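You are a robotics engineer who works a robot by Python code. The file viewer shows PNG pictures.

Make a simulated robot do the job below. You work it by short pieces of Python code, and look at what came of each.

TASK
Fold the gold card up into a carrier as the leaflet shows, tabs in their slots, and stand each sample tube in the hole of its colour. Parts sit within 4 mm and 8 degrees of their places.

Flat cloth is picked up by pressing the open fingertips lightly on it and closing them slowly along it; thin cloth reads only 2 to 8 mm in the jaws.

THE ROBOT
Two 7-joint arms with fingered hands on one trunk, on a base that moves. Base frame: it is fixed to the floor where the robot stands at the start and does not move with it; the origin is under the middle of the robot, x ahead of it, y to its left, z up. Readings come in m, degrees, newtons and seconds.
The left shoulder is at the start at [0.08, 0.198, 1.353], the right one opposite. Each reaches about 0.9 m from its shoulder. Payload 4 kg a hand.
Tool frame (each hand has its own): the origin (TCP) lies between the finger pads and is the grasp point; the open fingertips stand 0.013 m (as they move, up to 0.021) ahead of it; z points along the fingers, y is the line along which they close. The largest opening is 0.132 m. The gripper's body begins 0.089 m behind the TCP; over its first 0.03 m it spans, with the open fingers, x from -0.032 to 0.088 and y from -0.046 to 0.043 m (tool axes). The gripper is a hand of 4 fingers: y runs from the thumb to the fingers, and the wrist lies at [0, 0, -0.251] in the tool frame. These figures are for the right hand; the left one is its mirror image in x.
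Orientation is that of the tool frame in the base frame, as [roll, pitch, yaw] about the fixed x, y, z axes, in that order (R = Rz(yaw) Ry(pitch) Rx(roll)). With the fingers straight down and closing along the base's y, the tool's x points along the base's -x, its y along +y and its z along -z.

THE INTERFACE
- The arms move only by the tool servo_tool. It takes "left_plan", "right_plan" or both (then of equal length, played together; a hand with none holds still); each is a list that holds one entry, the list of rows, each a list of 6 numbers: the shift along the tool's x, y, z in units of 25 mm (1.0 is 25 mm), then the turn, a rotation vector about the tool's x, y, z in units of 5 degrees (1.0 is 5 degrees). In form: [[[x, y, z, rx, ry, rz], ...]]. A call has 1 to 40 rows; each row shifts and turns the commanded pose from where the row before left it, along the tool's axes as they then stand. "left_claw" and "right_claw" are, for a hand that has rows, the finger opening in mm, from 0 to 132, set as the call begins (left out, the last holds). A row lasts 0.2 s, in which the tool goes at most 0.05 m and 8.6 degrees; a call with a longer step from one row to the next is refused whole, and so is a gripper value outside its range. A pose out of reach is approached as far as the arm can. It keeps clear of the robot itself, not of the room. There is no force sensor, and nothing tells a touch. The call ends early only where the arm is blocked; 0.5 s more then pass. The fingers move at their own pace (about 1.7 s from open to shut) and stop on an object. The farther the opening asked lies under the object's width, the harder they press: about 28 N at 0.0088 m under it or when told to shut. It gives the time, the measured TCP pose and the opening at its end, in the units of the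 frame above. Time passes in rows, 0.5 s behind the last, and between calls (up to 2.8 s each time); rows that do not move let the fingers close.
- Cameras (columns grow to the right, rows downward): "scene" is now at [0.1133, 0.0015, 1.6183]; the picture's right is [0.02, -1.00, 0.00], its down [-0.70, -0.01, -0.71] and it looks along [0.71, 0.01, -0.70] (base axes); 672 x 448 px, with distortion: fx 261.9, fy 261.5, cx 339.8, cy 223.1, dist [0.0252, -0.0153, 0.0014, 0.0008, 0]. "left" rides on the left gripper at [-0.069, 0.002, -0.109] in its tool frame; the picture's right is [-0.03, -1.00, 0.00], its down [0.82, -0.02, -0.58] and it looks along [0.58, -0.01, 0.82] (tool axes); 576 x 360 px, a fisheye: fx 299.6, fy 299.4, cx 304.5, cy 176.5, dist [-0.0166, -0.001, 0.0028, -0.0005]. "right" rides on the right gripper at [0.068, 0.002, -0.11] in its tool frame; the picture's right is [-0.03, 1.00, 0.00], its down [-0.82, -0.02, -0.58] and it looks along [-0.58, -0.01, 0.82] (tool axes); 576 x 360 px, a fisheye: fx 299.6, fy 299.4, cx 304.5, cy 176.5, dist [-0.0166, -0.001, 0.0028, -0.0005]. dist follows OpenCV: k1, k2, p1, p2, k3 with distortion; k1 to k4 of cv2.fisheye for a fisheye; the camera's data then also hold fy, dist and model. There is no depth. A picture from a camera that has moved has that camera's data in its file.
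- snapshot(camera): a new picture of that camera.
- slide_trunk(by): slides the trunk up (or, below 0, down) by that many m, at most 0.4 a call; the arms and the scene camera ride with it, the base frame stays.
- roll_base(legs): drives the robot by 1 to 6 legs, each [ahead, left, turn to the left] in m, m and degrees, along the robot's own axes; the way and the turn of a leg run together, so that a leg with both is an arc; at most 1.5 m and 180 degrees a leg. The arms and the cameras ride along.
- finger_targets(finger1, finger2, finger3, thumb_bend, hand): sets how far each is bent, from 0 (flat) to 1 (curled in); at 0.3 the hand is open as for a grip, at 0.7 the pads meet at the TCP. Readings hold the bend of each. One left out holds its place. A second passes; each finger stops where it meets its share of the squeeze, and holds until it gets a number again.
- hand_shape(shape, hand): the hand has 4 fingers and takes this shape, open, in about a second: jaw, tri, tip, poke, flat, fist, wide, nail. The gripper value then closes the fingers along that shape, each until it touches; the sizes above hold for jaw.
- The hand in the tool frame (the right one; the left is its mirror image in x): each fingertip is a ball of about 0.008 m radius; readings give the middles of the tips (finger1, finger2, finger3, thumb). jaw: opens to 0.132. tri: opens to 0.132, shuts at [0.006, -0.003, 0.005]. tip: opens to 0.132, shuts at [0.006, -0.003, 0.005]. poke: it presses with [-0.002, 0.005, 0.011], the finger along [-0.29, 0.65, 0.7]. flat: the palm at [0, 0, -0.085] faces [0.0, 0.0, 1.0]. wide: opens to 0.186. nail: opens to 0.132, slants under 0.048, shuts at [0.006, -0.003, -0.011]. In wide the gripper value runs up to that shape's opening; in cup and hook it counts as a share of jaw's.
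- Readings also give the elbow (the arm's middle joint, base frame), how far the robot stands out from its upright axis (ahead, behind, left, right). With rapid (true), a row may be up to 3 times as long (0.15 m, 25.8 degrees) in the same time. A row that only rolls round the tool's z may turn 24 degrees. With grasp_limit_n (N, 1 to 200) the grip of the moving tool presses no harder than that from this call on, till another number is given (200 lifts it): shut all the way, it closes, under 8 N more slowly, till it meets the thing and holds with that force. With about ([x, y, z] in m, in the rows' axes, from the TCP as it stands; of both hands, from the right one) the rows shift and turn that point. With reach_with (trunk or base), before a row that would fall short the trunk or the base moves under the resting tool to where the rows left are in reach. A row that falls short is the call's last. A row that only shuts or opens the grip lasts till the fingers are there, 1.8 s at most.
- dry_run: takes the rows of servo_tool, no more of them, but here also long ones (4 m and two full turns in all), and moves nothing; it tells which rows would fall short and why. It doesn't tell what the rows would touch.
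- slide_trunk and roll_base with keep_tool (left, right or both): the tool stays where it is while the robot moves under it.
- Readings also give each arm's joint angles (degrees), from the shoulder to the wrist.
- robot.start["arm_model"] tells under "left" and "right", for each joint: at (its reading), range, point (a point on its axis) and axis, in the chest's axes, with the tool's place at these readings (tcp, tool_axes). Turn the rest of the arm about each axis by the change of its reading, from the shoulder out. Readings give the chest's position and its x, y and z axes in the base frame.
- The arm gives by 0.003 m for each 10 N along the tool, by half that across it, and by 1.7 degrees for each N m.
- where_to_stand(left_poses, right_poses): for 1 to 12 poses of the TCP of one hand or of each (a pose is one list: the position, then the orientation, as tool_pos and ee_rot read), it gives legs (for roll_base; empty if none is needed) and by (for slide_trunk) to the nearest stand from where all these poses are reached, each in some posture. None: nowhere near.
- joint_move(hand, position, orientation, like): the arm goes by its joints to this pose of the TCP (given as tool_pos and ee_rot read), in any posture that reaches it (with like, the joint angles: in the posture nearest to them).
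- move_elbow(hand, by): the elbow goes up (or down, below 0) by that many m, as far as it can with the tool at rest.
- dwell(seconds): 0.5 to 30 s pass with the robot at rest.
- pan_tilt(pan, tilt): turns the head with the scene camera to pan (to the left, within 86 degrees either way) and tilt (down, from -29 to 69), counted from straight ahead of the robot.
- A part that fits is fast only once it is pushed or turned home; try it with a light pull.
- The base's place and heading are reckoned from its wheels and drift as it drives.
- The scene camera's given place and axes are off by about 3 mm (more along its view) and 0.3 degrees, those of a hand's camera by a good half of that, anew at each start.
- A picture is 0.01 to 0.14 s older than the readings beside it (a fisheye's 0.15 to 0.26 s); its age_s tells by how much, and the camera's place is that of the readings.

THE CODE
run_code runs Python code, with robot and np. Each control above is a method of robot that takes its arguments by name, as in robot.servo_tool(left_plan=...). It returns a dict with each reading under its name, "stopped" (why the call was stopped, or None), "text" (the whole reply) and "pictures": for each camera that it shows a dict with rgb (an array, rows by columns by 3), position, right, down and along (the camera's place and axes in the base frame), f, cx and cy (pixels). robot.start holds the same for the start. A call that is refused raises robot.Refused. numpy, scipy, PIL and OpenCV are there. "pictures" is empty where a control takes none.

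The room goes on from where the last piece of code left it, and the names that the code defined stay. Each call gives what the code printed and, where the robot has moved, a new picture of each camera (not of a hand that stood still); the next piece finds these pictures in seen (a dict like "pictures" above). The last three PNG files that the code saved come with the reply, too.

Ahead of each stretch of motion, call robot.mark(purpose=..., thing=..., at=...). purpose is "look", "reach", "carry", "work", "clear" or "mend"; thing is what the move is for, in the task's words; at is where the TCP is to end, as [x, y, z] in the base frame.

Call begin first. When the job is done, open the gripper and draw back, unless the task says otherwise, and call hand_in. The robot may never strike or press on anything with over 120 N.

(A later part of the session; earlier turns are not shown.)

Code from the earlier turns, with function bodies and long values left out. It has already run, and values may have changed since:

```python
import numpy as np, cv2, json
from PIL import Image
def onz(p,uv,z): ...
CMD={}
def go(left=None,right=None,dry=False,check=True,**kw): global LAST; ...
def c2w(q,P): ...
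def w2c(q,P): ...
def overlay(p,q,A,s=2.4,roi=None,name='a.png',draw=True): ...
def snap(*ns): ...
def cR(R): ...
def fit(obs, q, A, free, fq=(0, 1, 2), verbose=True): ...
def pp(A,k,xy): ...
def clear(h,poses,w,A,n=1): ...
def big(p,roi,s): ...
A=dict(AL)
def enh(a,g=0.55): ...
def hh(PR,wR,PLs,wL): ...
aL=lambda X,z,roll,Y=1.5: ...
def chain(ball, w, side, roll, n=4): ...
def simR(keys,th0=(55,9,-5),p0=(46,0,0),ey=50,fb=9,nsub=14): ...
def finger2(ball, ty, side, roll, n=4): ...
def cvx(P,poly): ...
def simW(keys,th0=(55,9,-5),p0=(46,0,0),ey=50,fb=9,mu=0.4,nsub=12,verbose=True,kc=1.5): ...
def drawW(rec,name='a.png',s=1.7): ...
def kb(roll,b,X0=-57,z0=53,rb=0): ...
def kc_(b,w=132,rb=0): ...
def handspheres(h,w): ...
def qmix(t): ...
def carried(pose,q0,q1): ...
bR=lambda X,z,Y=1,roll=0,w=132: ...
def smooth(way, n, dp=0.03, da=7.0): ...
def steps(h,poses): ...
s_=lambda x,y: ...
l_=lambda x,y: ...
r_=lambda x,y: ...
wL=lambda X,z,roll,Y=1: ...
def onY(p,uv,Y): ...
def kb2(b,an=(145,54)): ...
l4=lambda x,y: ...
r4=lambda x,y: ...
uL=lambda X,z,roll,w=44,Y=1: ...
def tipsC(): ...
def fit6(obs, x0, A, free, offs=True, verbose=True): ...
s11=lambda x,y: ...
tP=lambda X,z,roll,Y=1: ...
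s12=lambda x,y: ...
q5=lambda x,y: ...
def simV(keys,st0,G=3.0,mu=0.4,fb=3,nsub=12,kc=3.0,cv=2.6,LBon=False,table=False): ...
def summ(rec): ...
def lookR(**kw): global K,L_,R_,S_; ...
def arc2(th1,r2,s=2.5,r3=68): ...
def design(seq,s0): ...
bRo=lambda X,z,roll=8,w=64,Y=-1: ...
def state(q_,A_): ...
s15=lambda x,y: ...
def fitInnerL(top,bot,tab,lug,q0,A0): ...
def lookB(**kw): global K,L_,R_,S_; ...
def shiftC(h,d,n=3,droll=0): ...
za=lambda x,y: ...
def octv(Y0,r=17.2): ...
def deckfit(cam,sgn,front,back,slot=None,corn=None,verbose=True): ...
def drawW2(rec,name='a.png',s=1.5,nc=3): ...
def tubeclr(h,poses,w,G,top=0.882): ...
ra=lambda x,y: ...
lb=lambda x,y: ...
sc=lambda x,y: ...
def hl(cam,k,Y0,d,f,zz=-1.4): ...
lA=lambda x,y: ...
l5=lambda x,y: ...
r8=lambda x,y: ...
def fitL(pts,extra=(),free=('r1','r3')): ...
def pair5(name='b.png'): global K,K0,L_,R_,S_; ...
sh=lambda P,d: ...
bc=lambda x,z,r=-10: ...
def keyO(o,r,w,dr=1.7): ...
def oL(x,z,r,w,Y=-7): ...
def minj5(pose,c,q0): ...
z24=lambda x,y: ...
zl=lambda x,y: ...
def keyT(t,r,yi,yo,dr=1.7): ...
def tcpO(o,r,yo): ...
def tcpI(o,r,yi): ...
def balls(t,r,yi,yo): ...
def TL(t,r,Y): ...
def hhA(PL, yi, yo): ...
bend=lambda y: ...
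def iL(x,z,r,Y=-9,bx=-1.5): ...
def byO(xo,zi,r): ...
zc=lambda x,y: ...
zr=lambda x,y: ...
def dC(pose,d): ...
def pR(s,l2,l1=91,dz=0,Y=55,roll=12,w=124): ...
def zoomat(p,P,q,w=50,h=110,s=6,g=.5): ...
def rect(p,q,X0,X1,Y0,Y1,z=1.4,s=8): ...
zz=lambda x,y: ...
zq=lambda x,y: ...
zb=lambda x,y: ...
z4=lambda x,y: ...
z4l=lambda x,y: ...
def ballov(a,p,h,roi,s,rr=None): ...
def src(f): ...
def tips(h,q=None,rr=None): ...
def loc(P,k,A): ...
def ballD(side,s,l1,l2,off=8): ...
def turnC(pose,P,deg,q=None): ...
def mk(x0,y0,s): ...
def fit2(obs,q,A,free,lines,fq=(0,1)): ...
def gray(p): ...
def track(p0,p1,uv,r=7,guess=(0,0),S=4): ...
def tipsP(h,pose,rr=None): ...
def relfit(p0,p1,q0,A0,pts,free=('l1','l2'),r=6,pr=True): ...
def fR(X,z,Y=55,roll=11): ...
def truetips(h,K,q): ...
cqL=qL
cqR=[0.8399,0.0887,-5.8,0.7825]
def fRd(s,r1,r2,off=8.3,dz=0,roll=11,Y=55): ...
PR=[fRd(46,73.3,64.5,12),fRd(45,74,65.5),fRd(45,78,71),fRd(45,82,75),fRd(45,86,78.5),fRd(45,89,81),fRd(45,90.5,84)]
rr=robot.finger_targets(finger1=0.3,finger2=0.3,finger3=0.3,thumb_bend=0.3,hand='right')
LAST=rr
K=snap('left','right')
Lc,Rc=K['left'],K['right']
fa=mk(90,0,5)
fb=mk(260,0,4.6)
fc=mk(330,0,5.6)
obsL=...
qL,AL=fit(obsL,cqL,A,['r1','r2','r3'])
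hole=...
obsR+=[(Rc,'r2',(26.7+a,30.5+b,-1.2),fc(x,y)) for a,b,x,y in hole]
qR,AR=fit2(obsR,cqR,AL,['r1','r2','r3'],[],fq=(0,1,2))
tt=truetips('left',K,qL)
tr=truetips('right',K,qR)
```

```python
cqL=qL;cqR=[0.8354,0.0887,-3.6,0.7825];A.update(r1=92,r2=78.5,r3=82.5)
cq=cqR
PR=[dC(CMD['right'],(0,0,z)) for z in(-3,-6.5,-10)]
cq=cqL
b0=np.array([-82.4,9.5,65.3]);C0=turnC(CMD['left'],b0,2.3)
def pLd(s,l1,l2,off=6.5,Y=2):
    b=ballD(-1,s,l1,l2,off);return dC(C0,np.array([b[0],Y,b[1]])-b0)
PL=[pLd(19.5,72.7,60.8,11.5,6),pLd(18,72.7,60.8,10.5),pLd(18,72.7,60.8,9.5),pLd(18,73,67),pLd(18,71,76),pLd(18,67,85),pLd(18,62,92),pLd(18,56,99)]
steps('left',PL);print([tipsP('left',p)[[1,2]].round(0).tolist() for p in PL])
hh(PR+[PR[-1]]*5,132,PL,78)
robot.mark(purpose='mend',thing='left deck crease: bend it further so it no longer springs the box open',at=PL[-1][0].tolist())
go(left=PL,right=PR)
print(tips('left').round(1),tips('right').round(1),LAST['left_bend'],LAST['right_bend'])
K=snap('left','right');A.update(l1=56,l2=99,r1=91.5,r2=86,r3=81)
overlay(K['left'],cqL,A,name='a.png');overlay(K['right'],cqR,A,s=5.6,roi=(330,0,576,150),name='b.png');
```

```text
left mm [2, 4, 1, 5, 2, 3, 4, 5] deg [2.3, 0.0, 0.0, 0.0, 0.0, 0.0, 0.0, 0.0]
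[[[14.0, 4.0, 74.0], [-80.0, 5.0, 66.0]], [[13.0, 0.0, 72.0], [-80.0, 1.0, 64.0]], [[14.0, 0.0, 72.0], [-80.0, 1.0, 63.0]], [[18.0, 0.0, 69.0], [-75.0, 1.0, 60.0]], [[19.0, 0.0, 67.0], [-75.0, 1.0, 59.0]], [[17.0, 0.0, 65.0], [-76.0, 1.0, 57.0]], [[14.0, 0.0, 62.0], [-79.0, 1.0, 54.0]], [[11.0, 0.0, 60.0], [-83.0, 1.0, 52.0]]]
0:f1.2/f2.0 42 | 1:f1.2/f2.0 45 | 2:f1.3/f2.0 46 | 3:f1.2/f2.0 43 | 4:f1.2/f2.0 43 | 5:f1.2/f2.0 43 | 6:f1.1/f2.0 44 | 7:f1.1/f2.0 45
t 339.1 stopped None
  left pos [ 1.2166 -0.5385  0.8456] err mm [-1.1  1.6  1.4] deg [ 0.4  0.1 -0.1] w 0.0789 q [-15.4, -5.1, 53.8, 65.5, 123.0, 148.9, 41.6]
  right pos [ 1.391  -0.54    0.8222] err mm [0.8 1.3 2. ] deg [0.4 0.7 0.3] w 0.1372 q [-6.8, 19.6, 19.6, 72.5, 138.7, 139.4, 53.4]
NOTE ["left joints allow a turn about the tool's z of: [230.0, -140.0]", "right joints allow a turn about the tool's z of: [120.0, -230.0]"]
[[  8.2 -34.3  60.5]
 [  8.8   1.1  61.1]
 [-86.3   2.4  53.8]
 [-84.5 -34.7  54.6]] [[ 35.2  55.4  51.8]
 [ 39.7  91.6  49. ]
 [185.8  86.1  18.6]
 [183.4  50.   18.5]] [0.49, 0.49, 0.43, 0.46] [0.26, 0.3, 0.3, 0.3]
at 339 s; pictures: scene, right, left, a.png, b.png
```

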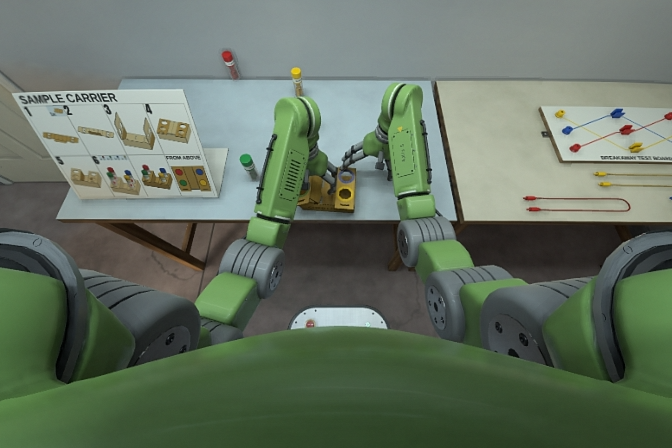

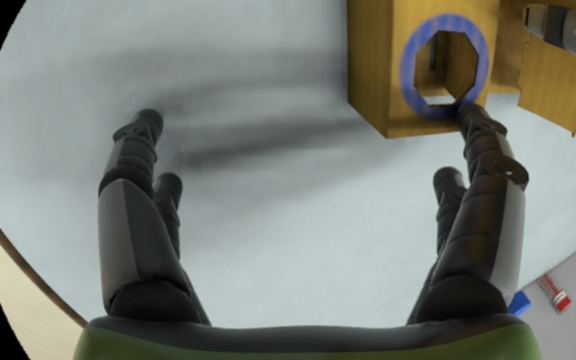

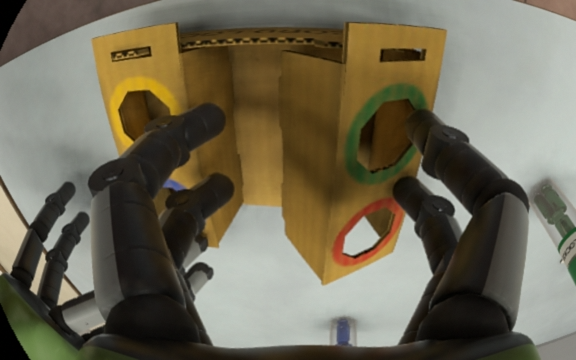

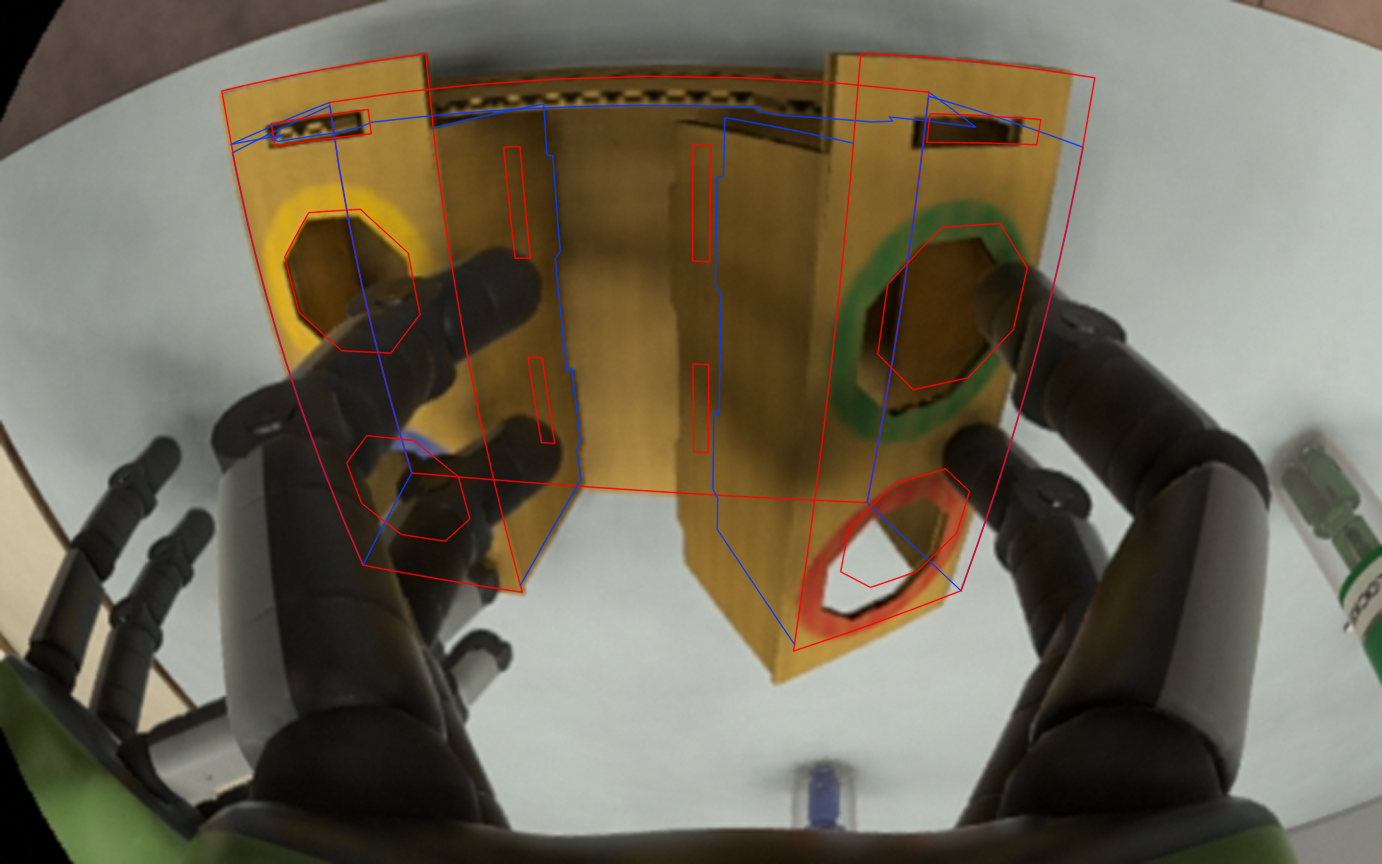

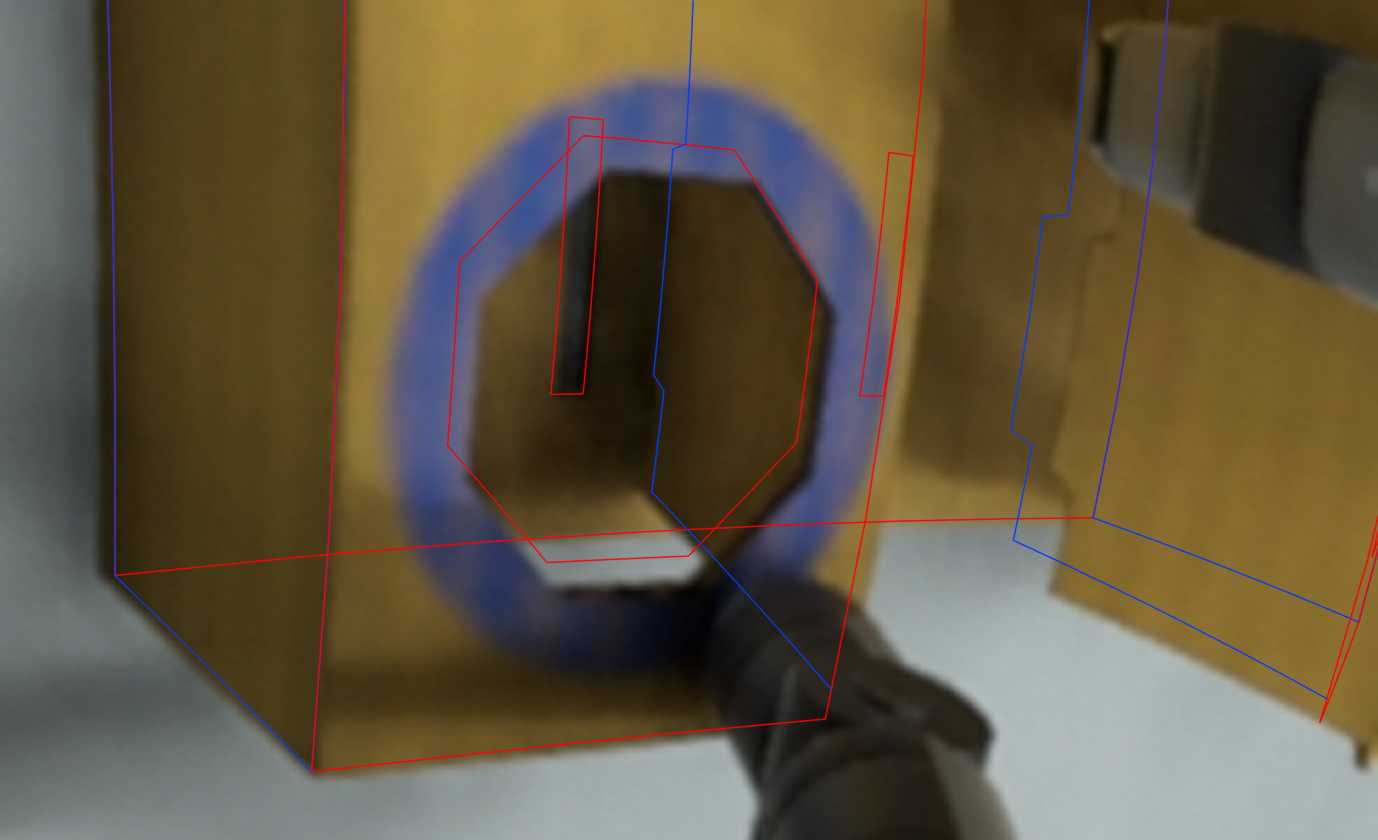

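```python
K=snap('left','right')
Image.fromarray(enh(big(K['left'],(260,10,460,300),4.6))).save('b.png')
```

```text
at 339 s; pictures: b.png
```

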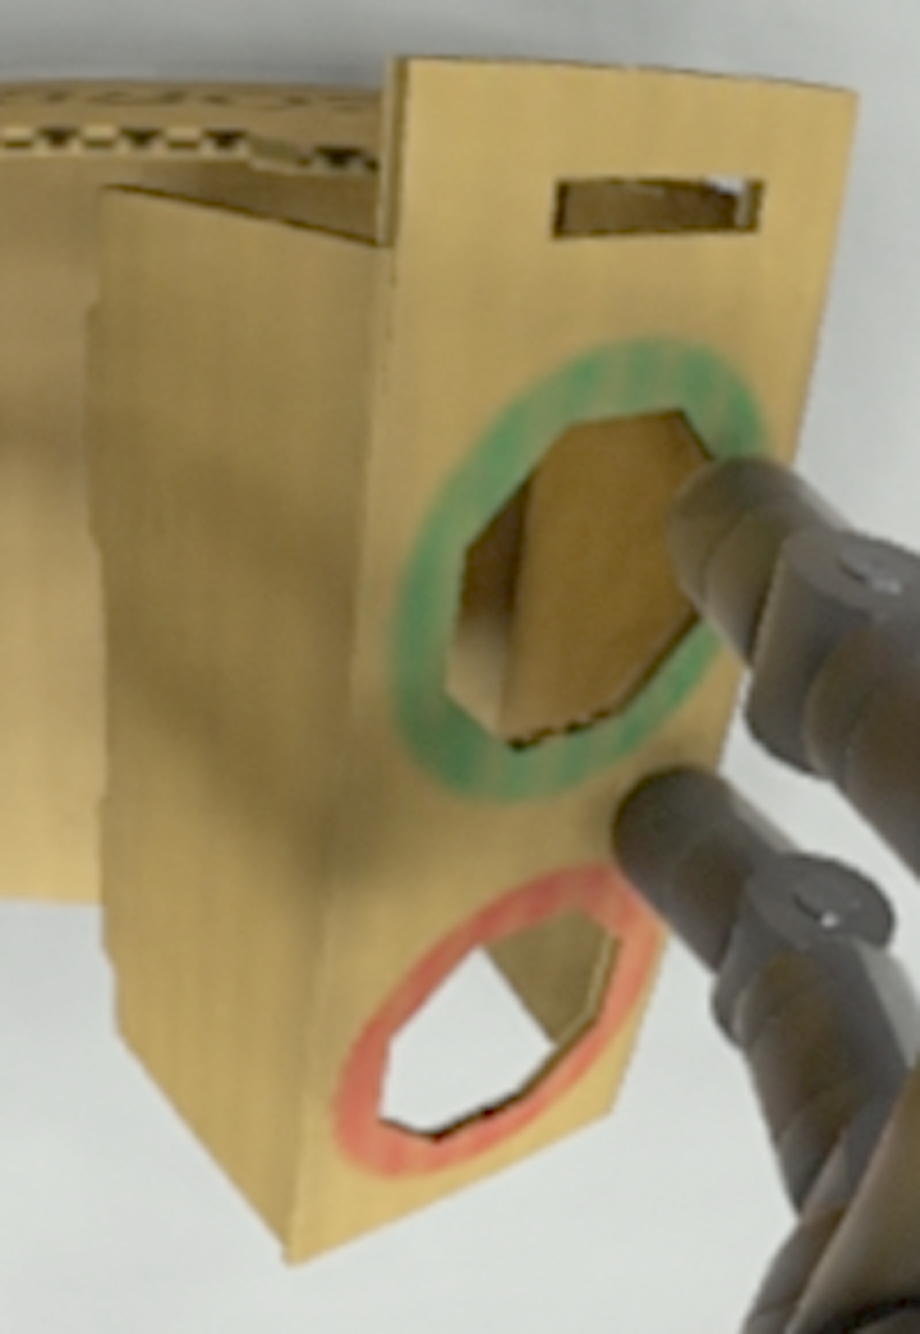

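```python
Lc=K['left'];fb=mk(260,10,4.6)
def wingobs(cam,side,f,fo=None,fi=None,bi=None,bo=None,slot=None,tf=None,hf=None,tb=None):
    o=[];k2,k3=side+'2',side+'3'
    for xy,k,p in(((-1,-77,-1.2),k2,fo),((54.5,-77,-1.2),k2,fi),((54.5,63.5,-1.2),k2,bi),((-1,63.5,-1.2),k2,bo),((43.5,-58,-1.2),k3,tf),((0,-62.5,-1.2),k3,hf),((43.5,57,-1.2),k3,tb)):
        if p is not None: o.append((cam,k,xy,f(*p)))
    if slot:
        for xy,p in zip(((39.5,-67.5),(13.5,-67.5),(13.5,-62.5),(39.5,-62.5)),slot): o.append((cam,k2,xy+(-1.2,),f(*p)))
    return o
o=wingobs(Lc,'l',fb,(859,94),(407,61),(296,1266),(611,1110),[(557,180),(765,179),(758,233),(553,239)],(104,188),(388,250),(116,1030))
q_,AL=fit(o,cqL,A,['l1','l2','l3'],fq=())
q2_,AL2=fit(o,cqL,A,['l1','l2','l3'],fq=(0,1,2))
tt=truetips('left',K,cqL);print(tt.round(1))
for uv,i in((fb(688,842),2),(fb(749,540),3)): b=w2c(cqL,onz(Lc,uv,c2w(cqL,tt[i])[0][2]));print(b.round(1),loc(b,'l2',AL).round(1))
```

```text
[ 0.8319  0.0893 -3.9064  0.7825] {'e': 89.0, 'r1': 91.5, 'r2': 86.0, 'r3': 81.0, 'l1': 66.4, 'l2': 82.0, 'l3': 85.8} res [[2.3, 1.1], [1.1, 1.2], [-0.8, -0.1], [0.8, -0.6], [-0.2, 2.6], [-0.6, 0.7], [0.0, -1.7], [-0.1, 1.5], [-0.1, 1.8], [-0.3, 1.2], [-0.7, 1.6]]
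[ 0.8314  0.0887 -3.8599  0.7825] {'e': 89.0, 'r1': 91.5, 'r2': 86.0, 'r3': 81.0, 'l1': 67.6, 'l2': 79.7, 'l3': 87.1} res [[1.7, -0.5], [1.5, -0.4], [-0.6, 1.0], [0.5, -0.9], [-0.2, 1.7], [-0.3, -0.3], [0.1, -1.2], [0.1, 0.2], [-0.4, 0.4], [-0.6, -0.1], [-0.5, 0.4]]
[[  8.7 -34.8  59.7]
 [  9.3   0.6  60.2]
 [-85.8   1.9  53. ]
 [-84.  -35.2  53.8]]
[[-89.4   4.   53. ]] [[11.1  4.   7.7]]
[[-87.1 -33.9  53.8]] [[ 13.5 -33.9   7.2]]
at 339 s; pictures: none, as the robot has not moved
```

```python
cq=cqL
b0=np.array([-89.4,3,53.]);C0=CMD['left']
def pLd(s,l1,l2,off=6.2,Y=2):
    b=ballD(-1,s,l1,l2,off);return dC(C0,np.array([b[0],Y,b[1]])-b0)
keys=[(64,89),(59,97),(52,105),(44,112),(35,118),(26,123),(19,127)]
PL=[pLd(11.5,*k) for k in keys];PL+=[PL[-1]]
steps('left',PL);print([tipsP('left',p)[[1,2]].round(0).tolist() for p in PL])
clear('left',PL,78,[dict(A,l1=a,l2=b) for a,b in keys+keys[-1:]],n=3)
go(left=PL)
print(tips('left').round(1),tips('right').round(1),LAST['left_bend'],LAST['right_bend'])
K=snap('left','right');A.update(l1=22,l2=124)
overlay(K['left'],cqL,A,name='a.png');
```

```text
left mm [3, 4, 5, 6, 7, 7, 5, 0] deg [0.0, 0.0, 0.0, 0.0, 0.0, 0.0, 0.0, 0.0]
[[[11.0, -1.0, 57.0], [-84.0, 0.0, 50.0]], [[8.0, -1.0, 55.0], [-87.0, 0.0, 47.0]], [[4.0, -1.0, 52.0], [-91.0, 0.0, 44.0]], [[-1.0, -1.0, 48.0], [-96.0, 0.0, 40.0]], [[-6.0, -1.0, 43.0], [-101.0, 0.0, 35.0]], [[-10.0, -1.0, 37.0], [-105.0, 0.0, 30.0]], [[-13.0, -1.0, 33.0], [-108.0, 0.0, 25.0]], [[-13.0, -1.0, 33.0], [-108.0, 0.0, 25.0]]]
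0:f3.0/l2 -7,th.0/l2 1,f1.0/r3 4 | 1:f3.0/l2 -6,th.0/l2 1,f2.0/r2 4 | 2:f3.0/l2 -6,th.0/l2 1,f2.0/r3 6 | 3:f3.0/l2 -6,th.0/l2 1,f2.0/r3 10 | 4:f3.0/l2 -7,th.0/l2 1,f2.0/r3 14 | 5:f3.0/l2 -7,th.0/l2 1,f2.0/r3 17 | 6:f3.0/l2 -8,th.0/l2 1,f1.2/e 18 | 7:f3.0/l2 -8,th.0/l2 1,f1.2/e 18
t 341.2 stopped None
  left pos [ 1.1938 -0.5264  0.8188] err mm [-3.2  2.6  1.6] deg [ 0.3  0.2 -0. ] w 0.0774 q [-12.2, -5.5, 48.9, 68.1, 127.2, 143.5, 42.6]
  right pos [ 1.3912 -0.5396  0.822 ] err mm [1.  1.7 1.8] deg [0.4 0.6 0.1] w 0.1379 q [-6.8, 19.6, 19.6, 72.5, 138.6, 139.4, 53.4]
NOTE ["left joints allow a turn about the tool's z of: [230.0, -140.0]"]
[[ -17.5  -35.4   33.8]
 [ -17.    -0.    34.2]
 [-111.7    0.5   29.1]
 [-109.7  -35.3   27.7]] [[ 35.3  56.6  53.2]
 [ 39.7  92.3  48.7]
 [185.8  86.3  18.5]
 [183.3  50.2  18.4]] [0.49, 0.49, 0.43, 0.46] [0.26, 0.3, 0.3, 0.3]
at 342 s; pictures: scene, left, a.png
```

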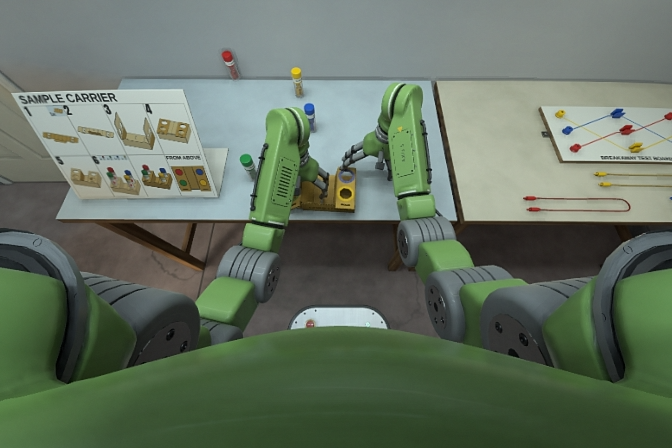

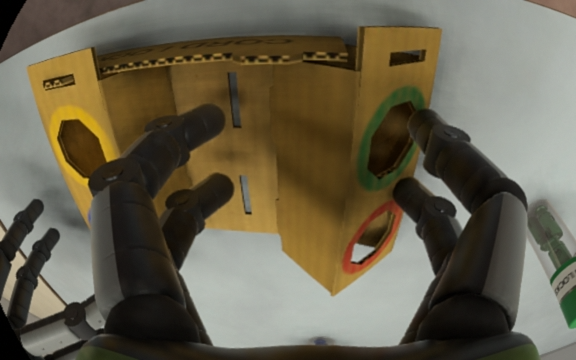

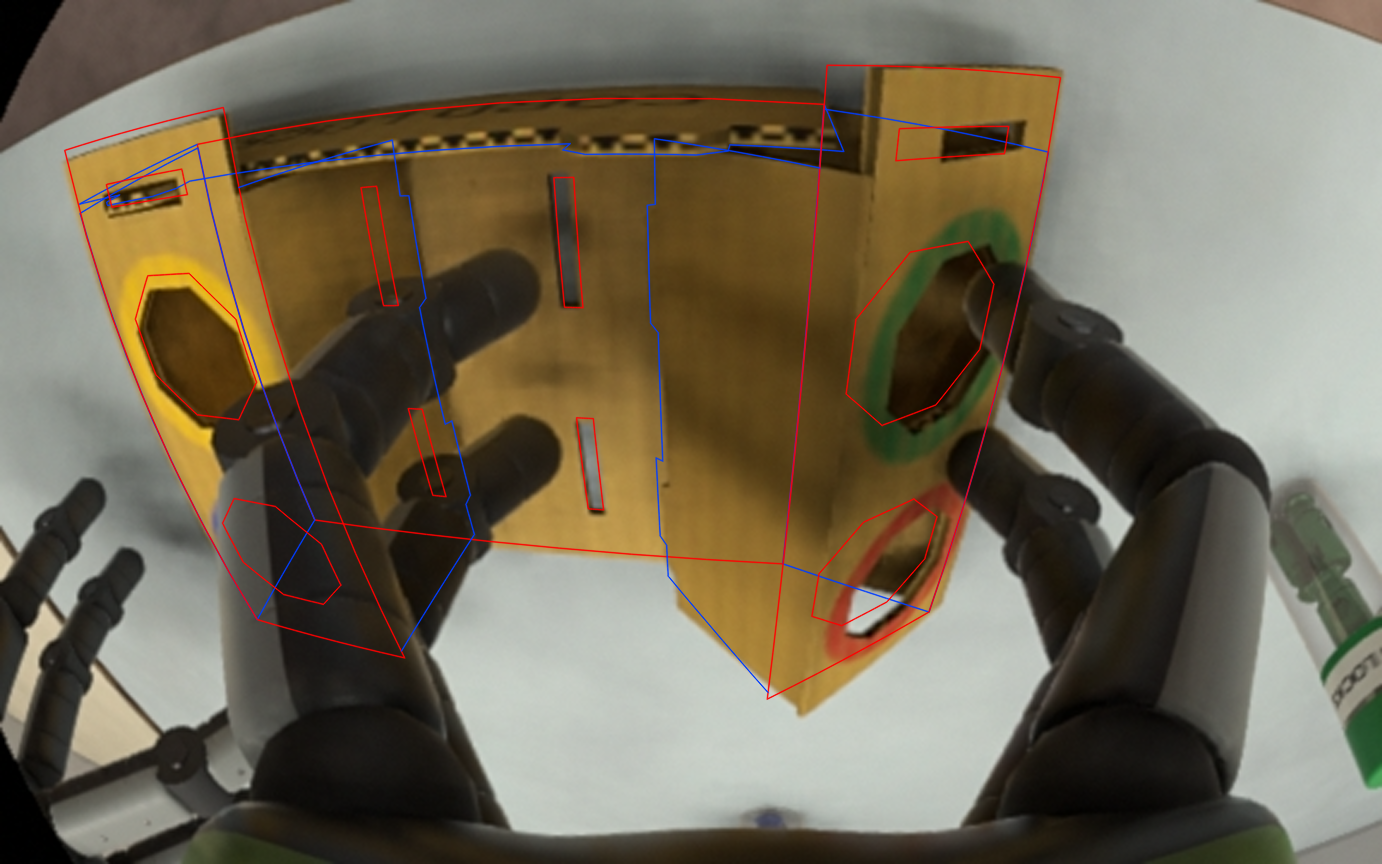

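```python
K=snap('left','right')
Image.fromarray(enh(big(K['left'],(260,10,460,300),4.6))).save('b.png')
```

```text
at 342 s; pictures: b.png
```

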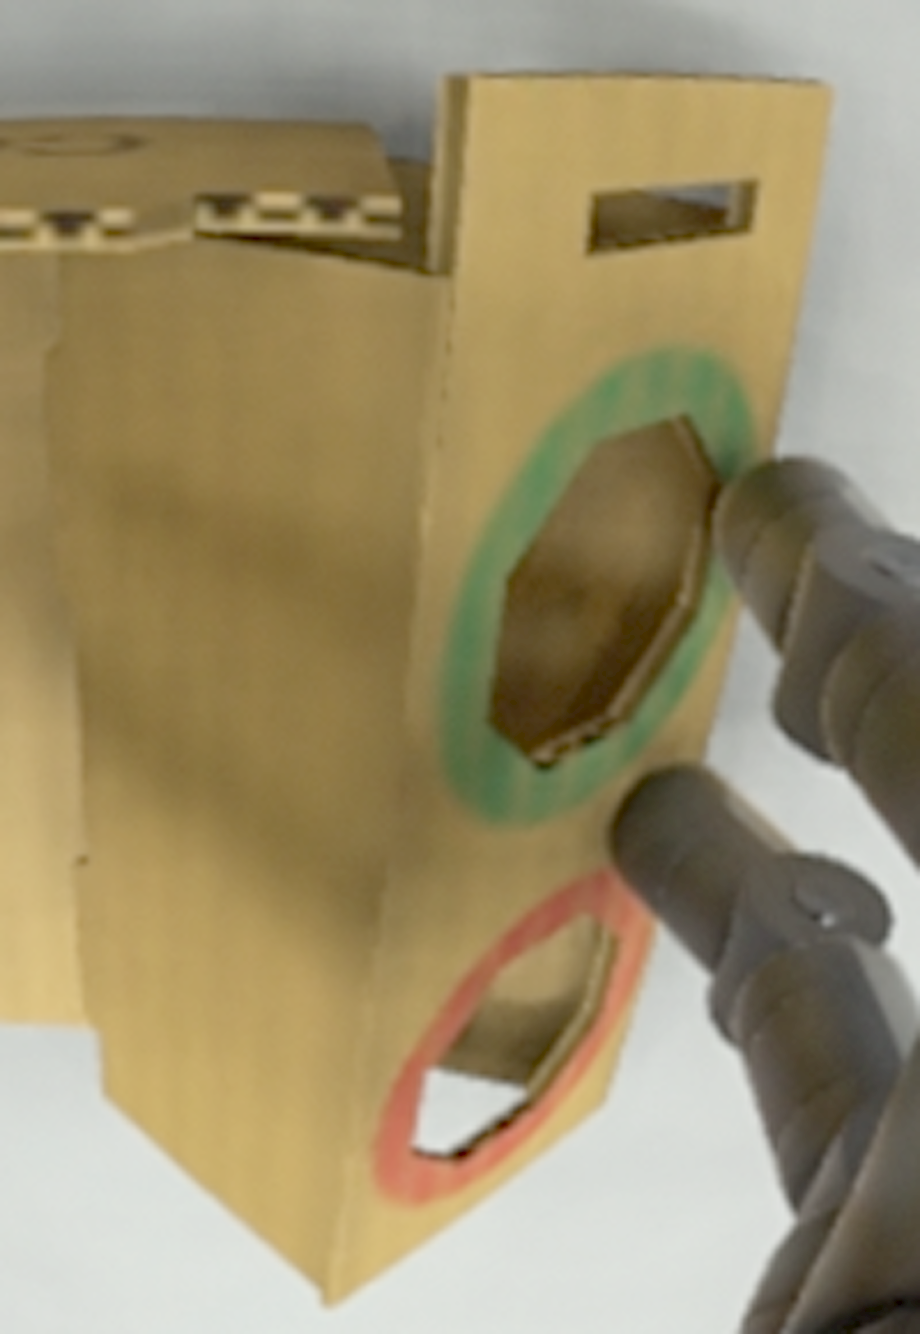

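```python
Lc=K['left']
o=wingobs(Lc,'l',fb,(833,86),(468,78),(333,1306),(605,1103),[(591,193),(760,180),(753,232),(586,255)],None,(450,280),(104,1095))
o+=[(Lc,'base',(-21.8,-46.5,1.2),z24(547,175)),(Lc,'base',(-26.2,-46.5,1.2),z24(570,175)),(Lc,'base',(-21.8,46.5,1.2),z24(588,514)),(Lc,'base',(-26.2,46.5,1.2),z24(606,515))]
q_,AL=fit(o,cqL,A,['l1','l2','l3'],fq=(0,1,2))
tt=truetips('left',K,q_);print(tt.round(1))
for uv,i in((fb(686,840),2),(fb(797,539),3)): b=w2c(q_,onz(Lc,uv,c2w(q_,tt[i])[0][2]));print(b.round(1),loc(b,'l2',AL).round(1))
for k,xy in(('l2',(0,0)),('l3',(0,0)),('l3',(46.5,0))): print(pp(AL,k,xy).round(1))
```

```text
[ 0.8308  0.0898 -2.9461  0.7825] {'e': 89.0, 'r1': 91.5, 'r2': 86.0, 'r3': 81.0, 'l1': 17.5, 'l2': 119.6, 'l3': 86.8} res [[0.9, -0.8], [1.4, 0.1], [0.1, 1.7], [0.3, -1.4], [-1.4, -0.2], [-0.8, -1.4], [0.3, 0.7], [-0.9, -0.1], [-1.0, -0.1], [-0.1, 0.7], [1.1, 0.7], [-0.2, 0.4], [0.9, -2.7], [-0.2, -2.7]]
[[ -18.3  -35.5   33.2]
 [ -17.2   -0.1   33.7]
 [-111.9    1.9   28.5]
 [-110.5  -33.9   27.1]]
[[-115.     3.1   28.5]] [[13.5  3.1  8.3]]
[[-119.4  -33.5   27.1]] [[  9.3 -33.5  10.2]]
[[-119.3    0.    13.3]]
[[-80.    0.   49.9]]
[[-46.4   0.   17.7]]
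at 342 s; pictures: none, as the robot has not moved
```

```python
cqL=q_;cq=cqL
PL=[dC(CMD['left'],d) for d in((1.2,0,-2),(2.6,0,-4.2),(2.6,0,-4.2))]
go(left=PL)
K=snap('left','right');A.update(l1=15,l2=127,l3=85)
overlay(K['left'],cqL,A,s=4.6,roi=(260,10,460,300),name='a.png');
print(tips('left').round(1))
```

```text
t 343.0 stopped None
  left pos [ 1.1974 -0.5287  0.8138] err mm [-1.9  1.6  0.8] deg [0.4 0.3 0.1] w 0.0776 q [-12.6, -5.1, 47.8, 68.4, 127.9, 142.5, 43.9]
  right pos [ 1.3912 -0.5395  0.8221] err mm [1.  1.8 1.9] deg [0.4 0.6 0.1] w 0.1379 q [-6.8, 19.6, 19.6, 72.5, 138.6, 139.4, 53.5]
NOTE ["left joints allow a turn about the tool's z of: [230.0, -140.0]"]
[[ -12.7  -35.6   28.6]
 [ -11.6   -0.3   29.1]
 [-110.4    1.2   21.6]
 [-105.   -34.2   22.9]]
at 343 s; pictures: scene, left, a.png
```

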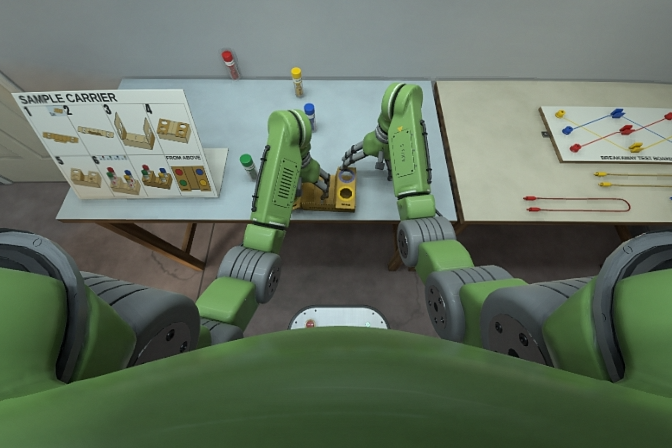

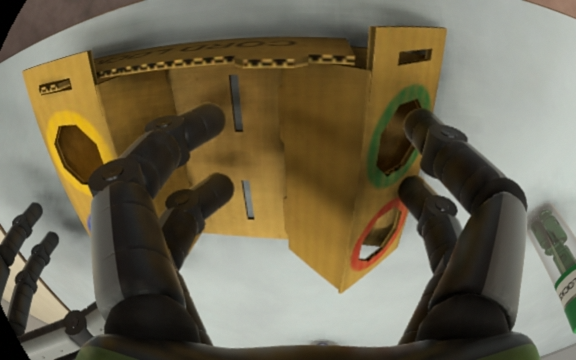

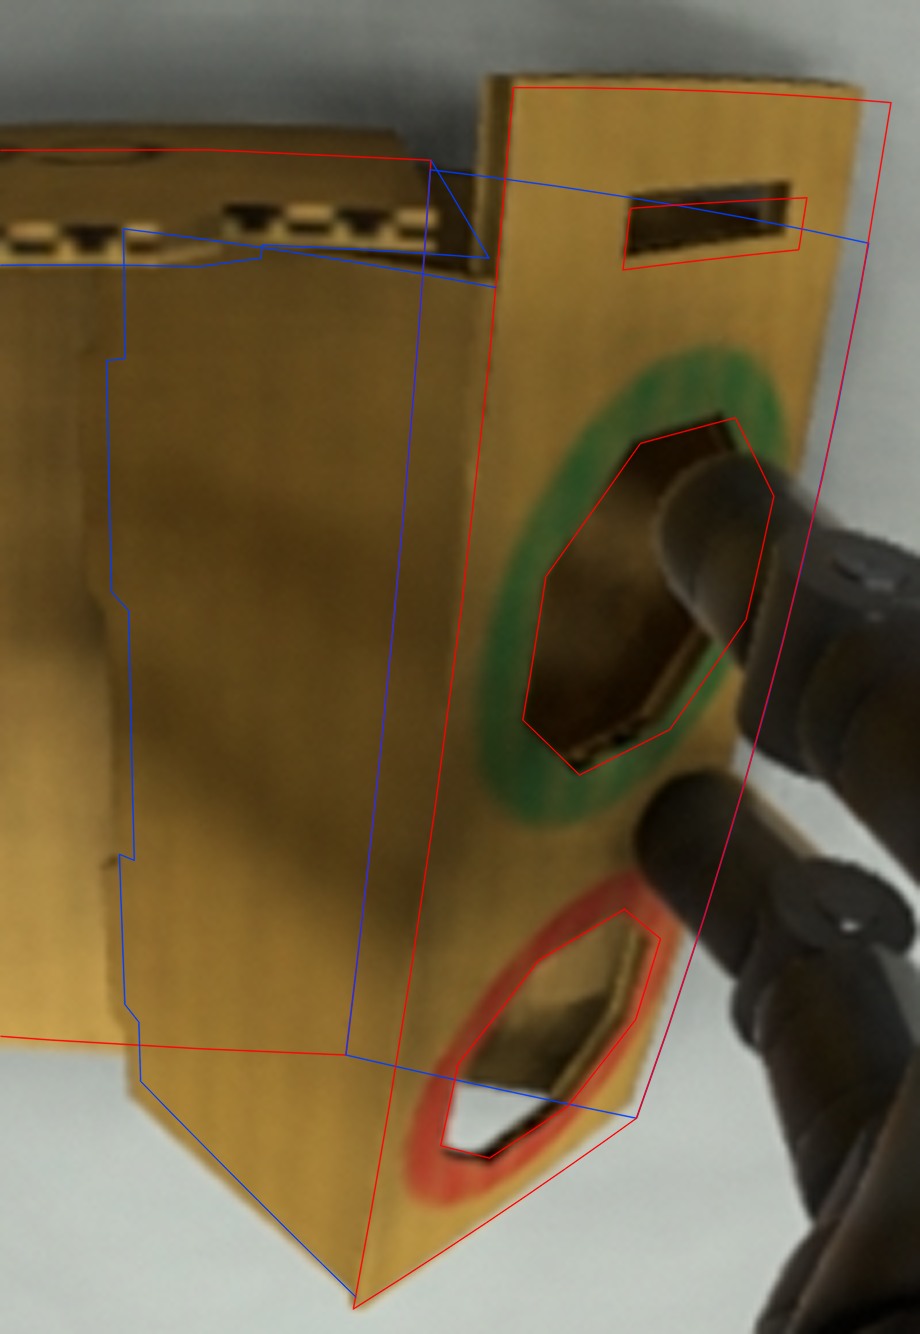

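```python
K=snap('left','right');Lc=K['left']
Image.fromarray(enh(big(K['left'],(260,10,460,300),4.6))).save('b.png')
Image.fromarray(enh(big(K['left'],(10,20,290,250),4.6))).save('a.png')
```

```text
at 343 s; pictures: b.png, a.png
```

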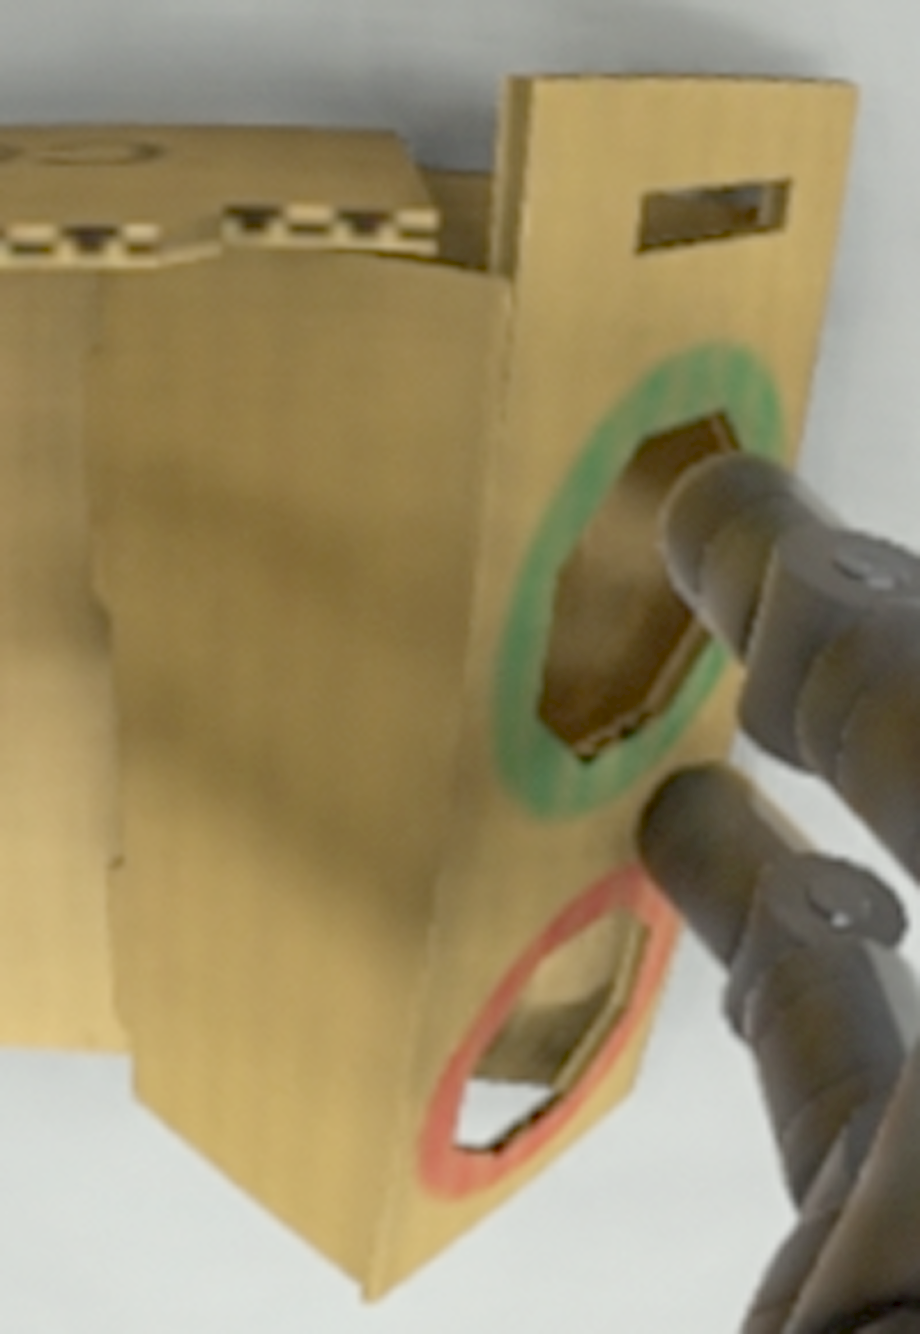

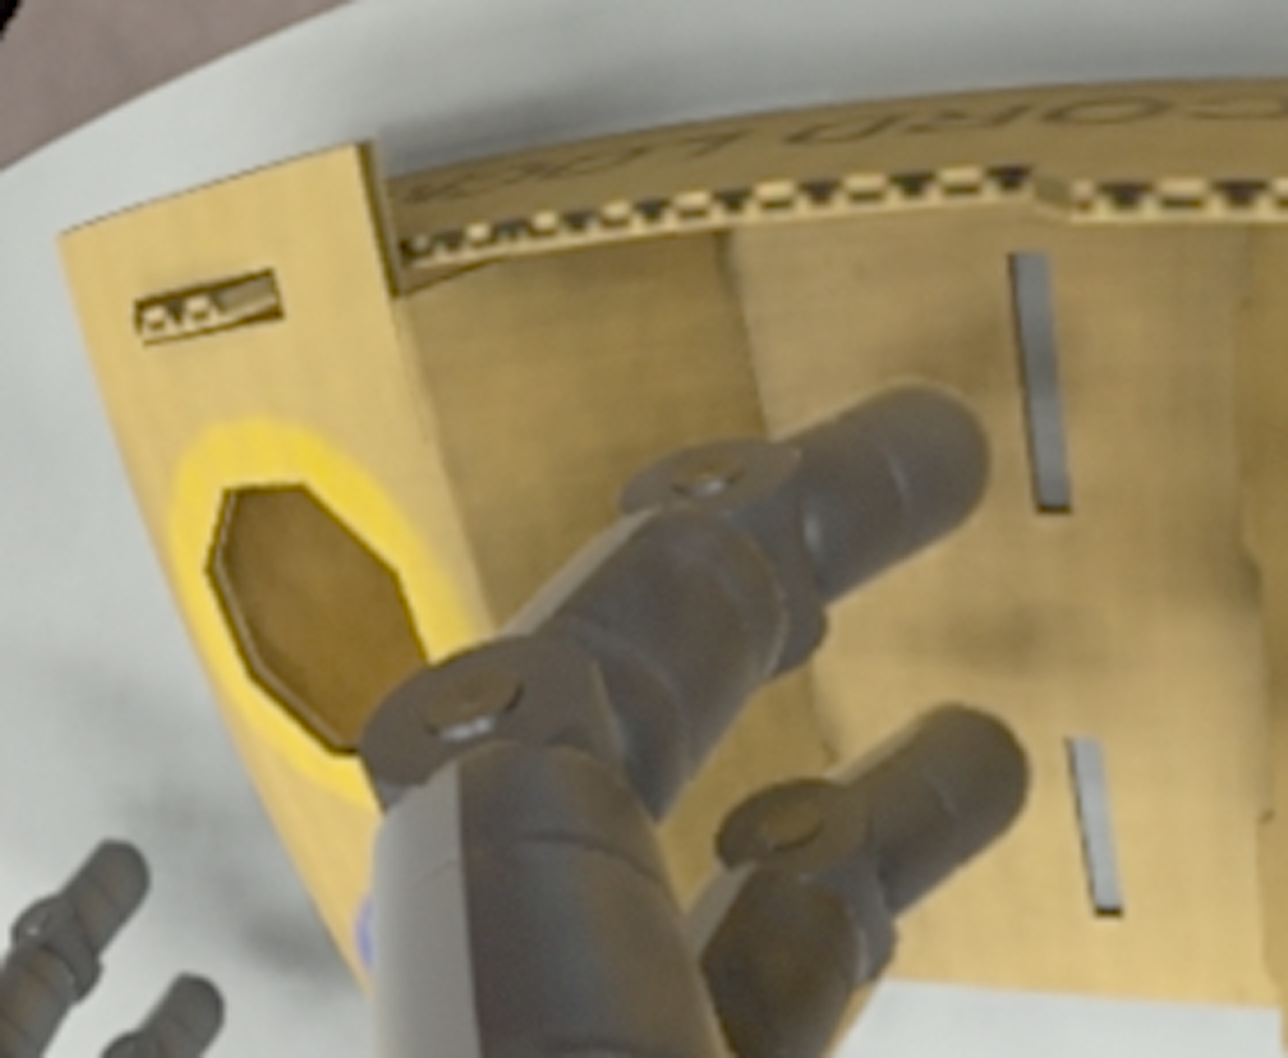

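```python
fa=mk(10,20,4.6)
o=wingobs(Lc,'l',fb,(859,86),(531,79),(375,1303),(635,1090),[(642,193),(794,178),(785,230),(636,255)],None,(512,282),(135,1098))
o+=[(Lc,'base',(-21.8,-46.5,1.2),fa(1008,255)),(Lc,'base',(-26.2,-46.5,1.2),fa(1048,252)),(Lc,'base',(-21.8,-15.5,1.2),fa(1035,514)),(Lc,'base',(-26.2,-15.5,1.2),fa(1071,513)),(Lc,'base',(-21.8,15.5,1.2),fa(1066,739)),(Lc,'base',(-26.2,15.5,1.2),fa(1101,737)),(Lc,'base',(-21.8,46.5,1.2),fa(1093,917)),(Lc,'base',(-26.2,46.5,1.2),fa(1124,917)),(Lc,'e',(43,-77,1.2),fb(437,253))]
q_,AL=fit(o,cqL,A,['l1','l2','l3'],fq=(0,1,2))
q2_,AL2=fit(o,cqL,A,['l1','l2','l3'],fq=(0,1,2,3))
tt=truetips('left',K,q_);print(tt.round(1))
for uv,i in((fb(712,838),2),(fb(745,534),3)): b=w2c(q_,onz(Lc,uv,c2w(q_,tt[i])[0][2]));print(b.round(1),loc(b,'l2',AL).round(1))
for k,xy in(('l2',(0,0)),('l3',(0,0)),('l3',(46.5,0))): print(pp(AL,k,xy).round(1))
```

```text
[ 0.8326  0.0885 -2.5869  0.7825] {'e': 89.0, 'r1': 91.5, 'r2': 86.0, 'r3': 81.0, 'l1': 9.0, 'l2': 126.5, 'l3': 87.4} res [[0.8, -1.3], [1.8, -0.3], [-0.1, 2.7], [-0.6, -0.1], [-1.3, -1.0], [-0.5, -0.7], [0.3, 0.4], [-1.0, -0.3], [-0.6, -0.4], [0.1, 0.3], [0.3, 1.3], [0.2, 1.7], [0.5, 0.7], [0.6, 1.0], [0.0, -1.2], [-0.3, -0.5], [0.1, -1.5], [-0.0, -1.1], [-0.1, 0.9]]
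[ 0.8326  0.0885 -2.5895  0.7829] {'e': 89.0, 'r1': 91.5, 'r2': 86.0, 'r3': 81.0, 'l1': 8.7, 'l2': 126.9, 'l3': 87.3} res [[1.0, -1.3], [1.7, -0.5], [-0.1, 2.6], [-0.4, 0.0], [-1.3, -1.1], [-0.6, -0.7], [0.4, 0.3], [-0.8, -0.3], [-0.4, -0.4], [0.2, 0.2], [0.2, 1.5], [0.1, 1.8], [0.3, 0.9], [0.5, 1.2], [-0.1, -0.9], [-0.4, -0.2], [0.1, -1.2], [-0.1, -0.8], [0.1, 1.0]]
[[ -16.6  -35.1   27.6]
 [ -15.3    0.2   28.1]
 [-114.     2.3   20.7]
 [-108.8  -33.1   21.9]]
[[-116.8    5.2   20.7]] [[12.4  5.2  7. ]]
[[-111.8  -33.    21.9]] [[ 16.9 -33.    4.4]]
[[-120.8    0.     6.9]]
[[-82.5   0.   44.6]]
[[-48.4   0.   12.9]]
at 343 s; pictures: none, as the robot has not moved
```

```python
cqL=q_;cq=cqL
PL=[dC(CMD['left'],d) for d in((-.5,0,4),(-1.5,0,10),(-3.5,0,16),(-7,0,20),(-10,0,22))]
robot.mark(purpose='clear',thing='left wing after setting its deck crease',at=PL[-1][0].tolist())
go(left=PL)
print(tips('left').round(1))
K=snap('left','right');A.update(l1=32,l2=89,l3=85)
overlay(K['left'],cqL,A,name='a.png');
```

```text
t 344.8 stopped None
  left pos [ 1.1895 -0.524   0.8343] err mm [-1.   1.4 -0.7] deg [-0.1 -0.1 -0.1] w 0.0785 q [-11.1, -6.6, 53.0, 66.8, 124.5, 147.6, 38.4]
  right pos [ 1.3904 -0.5385  0.823 ] err mm [0.2 2.8 2.8] deg [0.4 0.6 0.1] w 0.139 q [-6.9, 19.5, 19.7, 72.6, 138.5, 139.4, 53.5]
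NOTE ["left joints allow a turn about the tool's z of: [230.0, -140.0]"]
[[ -24.1  -34.3   49.6]
 [ -22.7    1.1   50. ]
 [-117.     3.6   41.4]
 [-116.5  -31.7   43.2]]
at 345 s; pictures: scene, left, a.png
```

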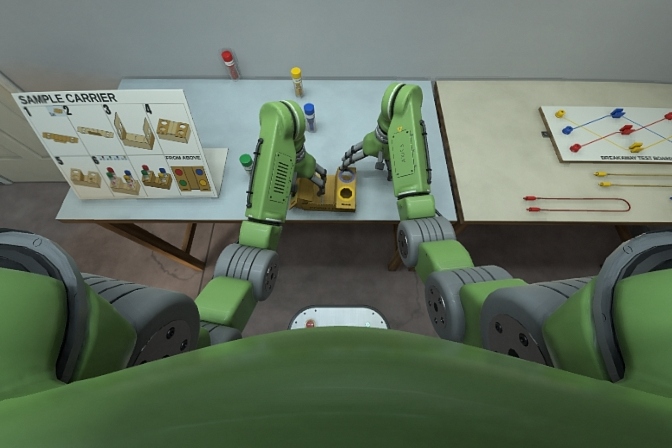

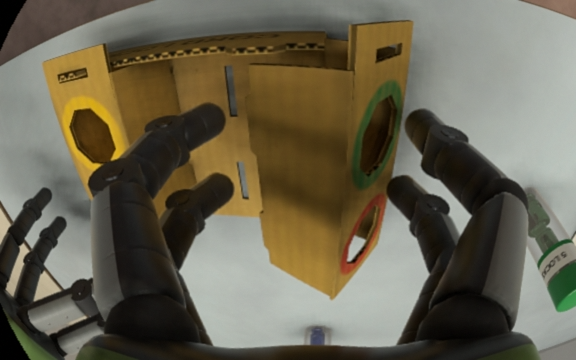

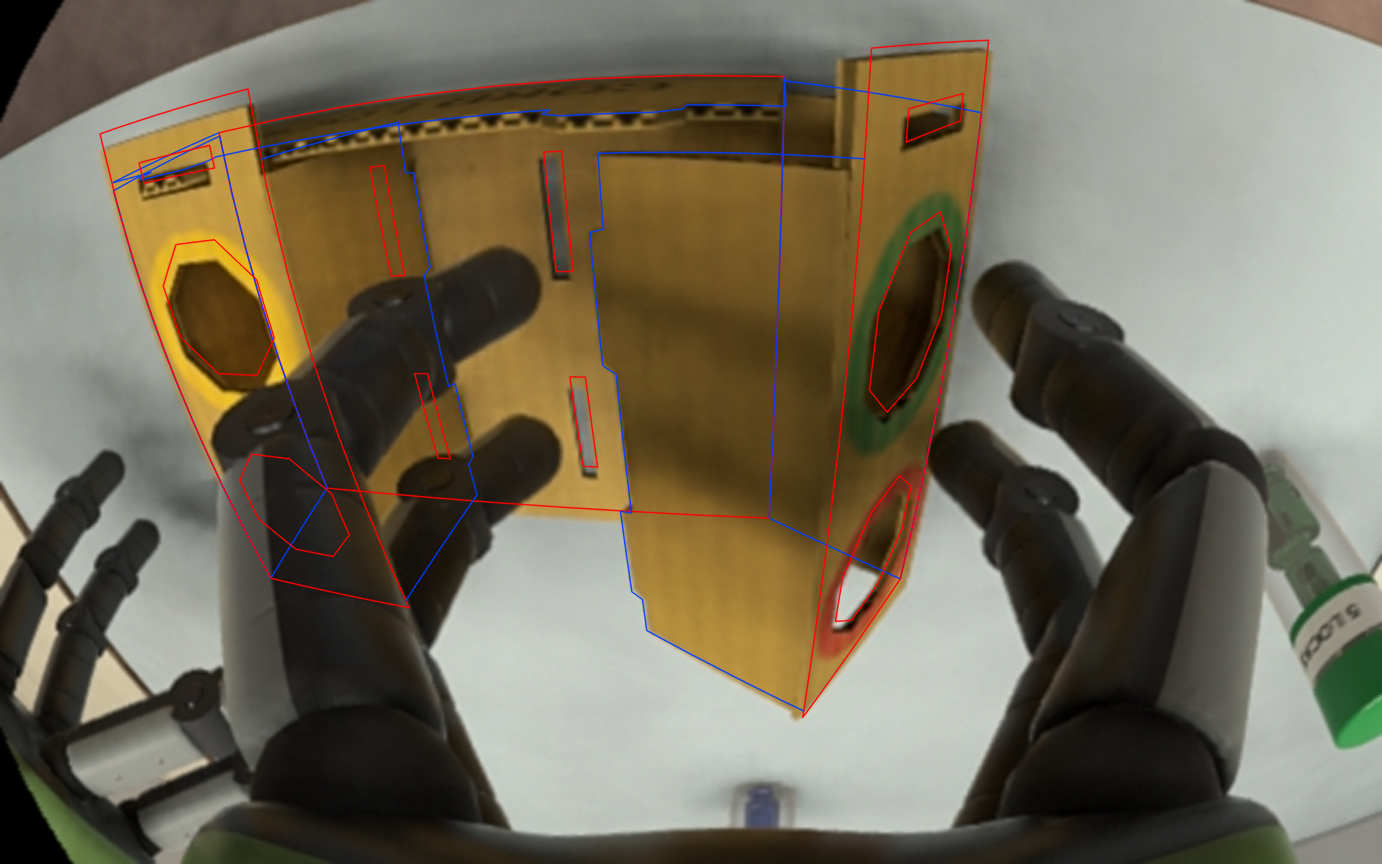

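```python
K=snap('left','right');Lc=K['left']
Image.fromarray(enh(big(K['left'],(215,10,425,305),4.6))).save('b.png')
```

```text
at 345 s; pictures: b.png
```

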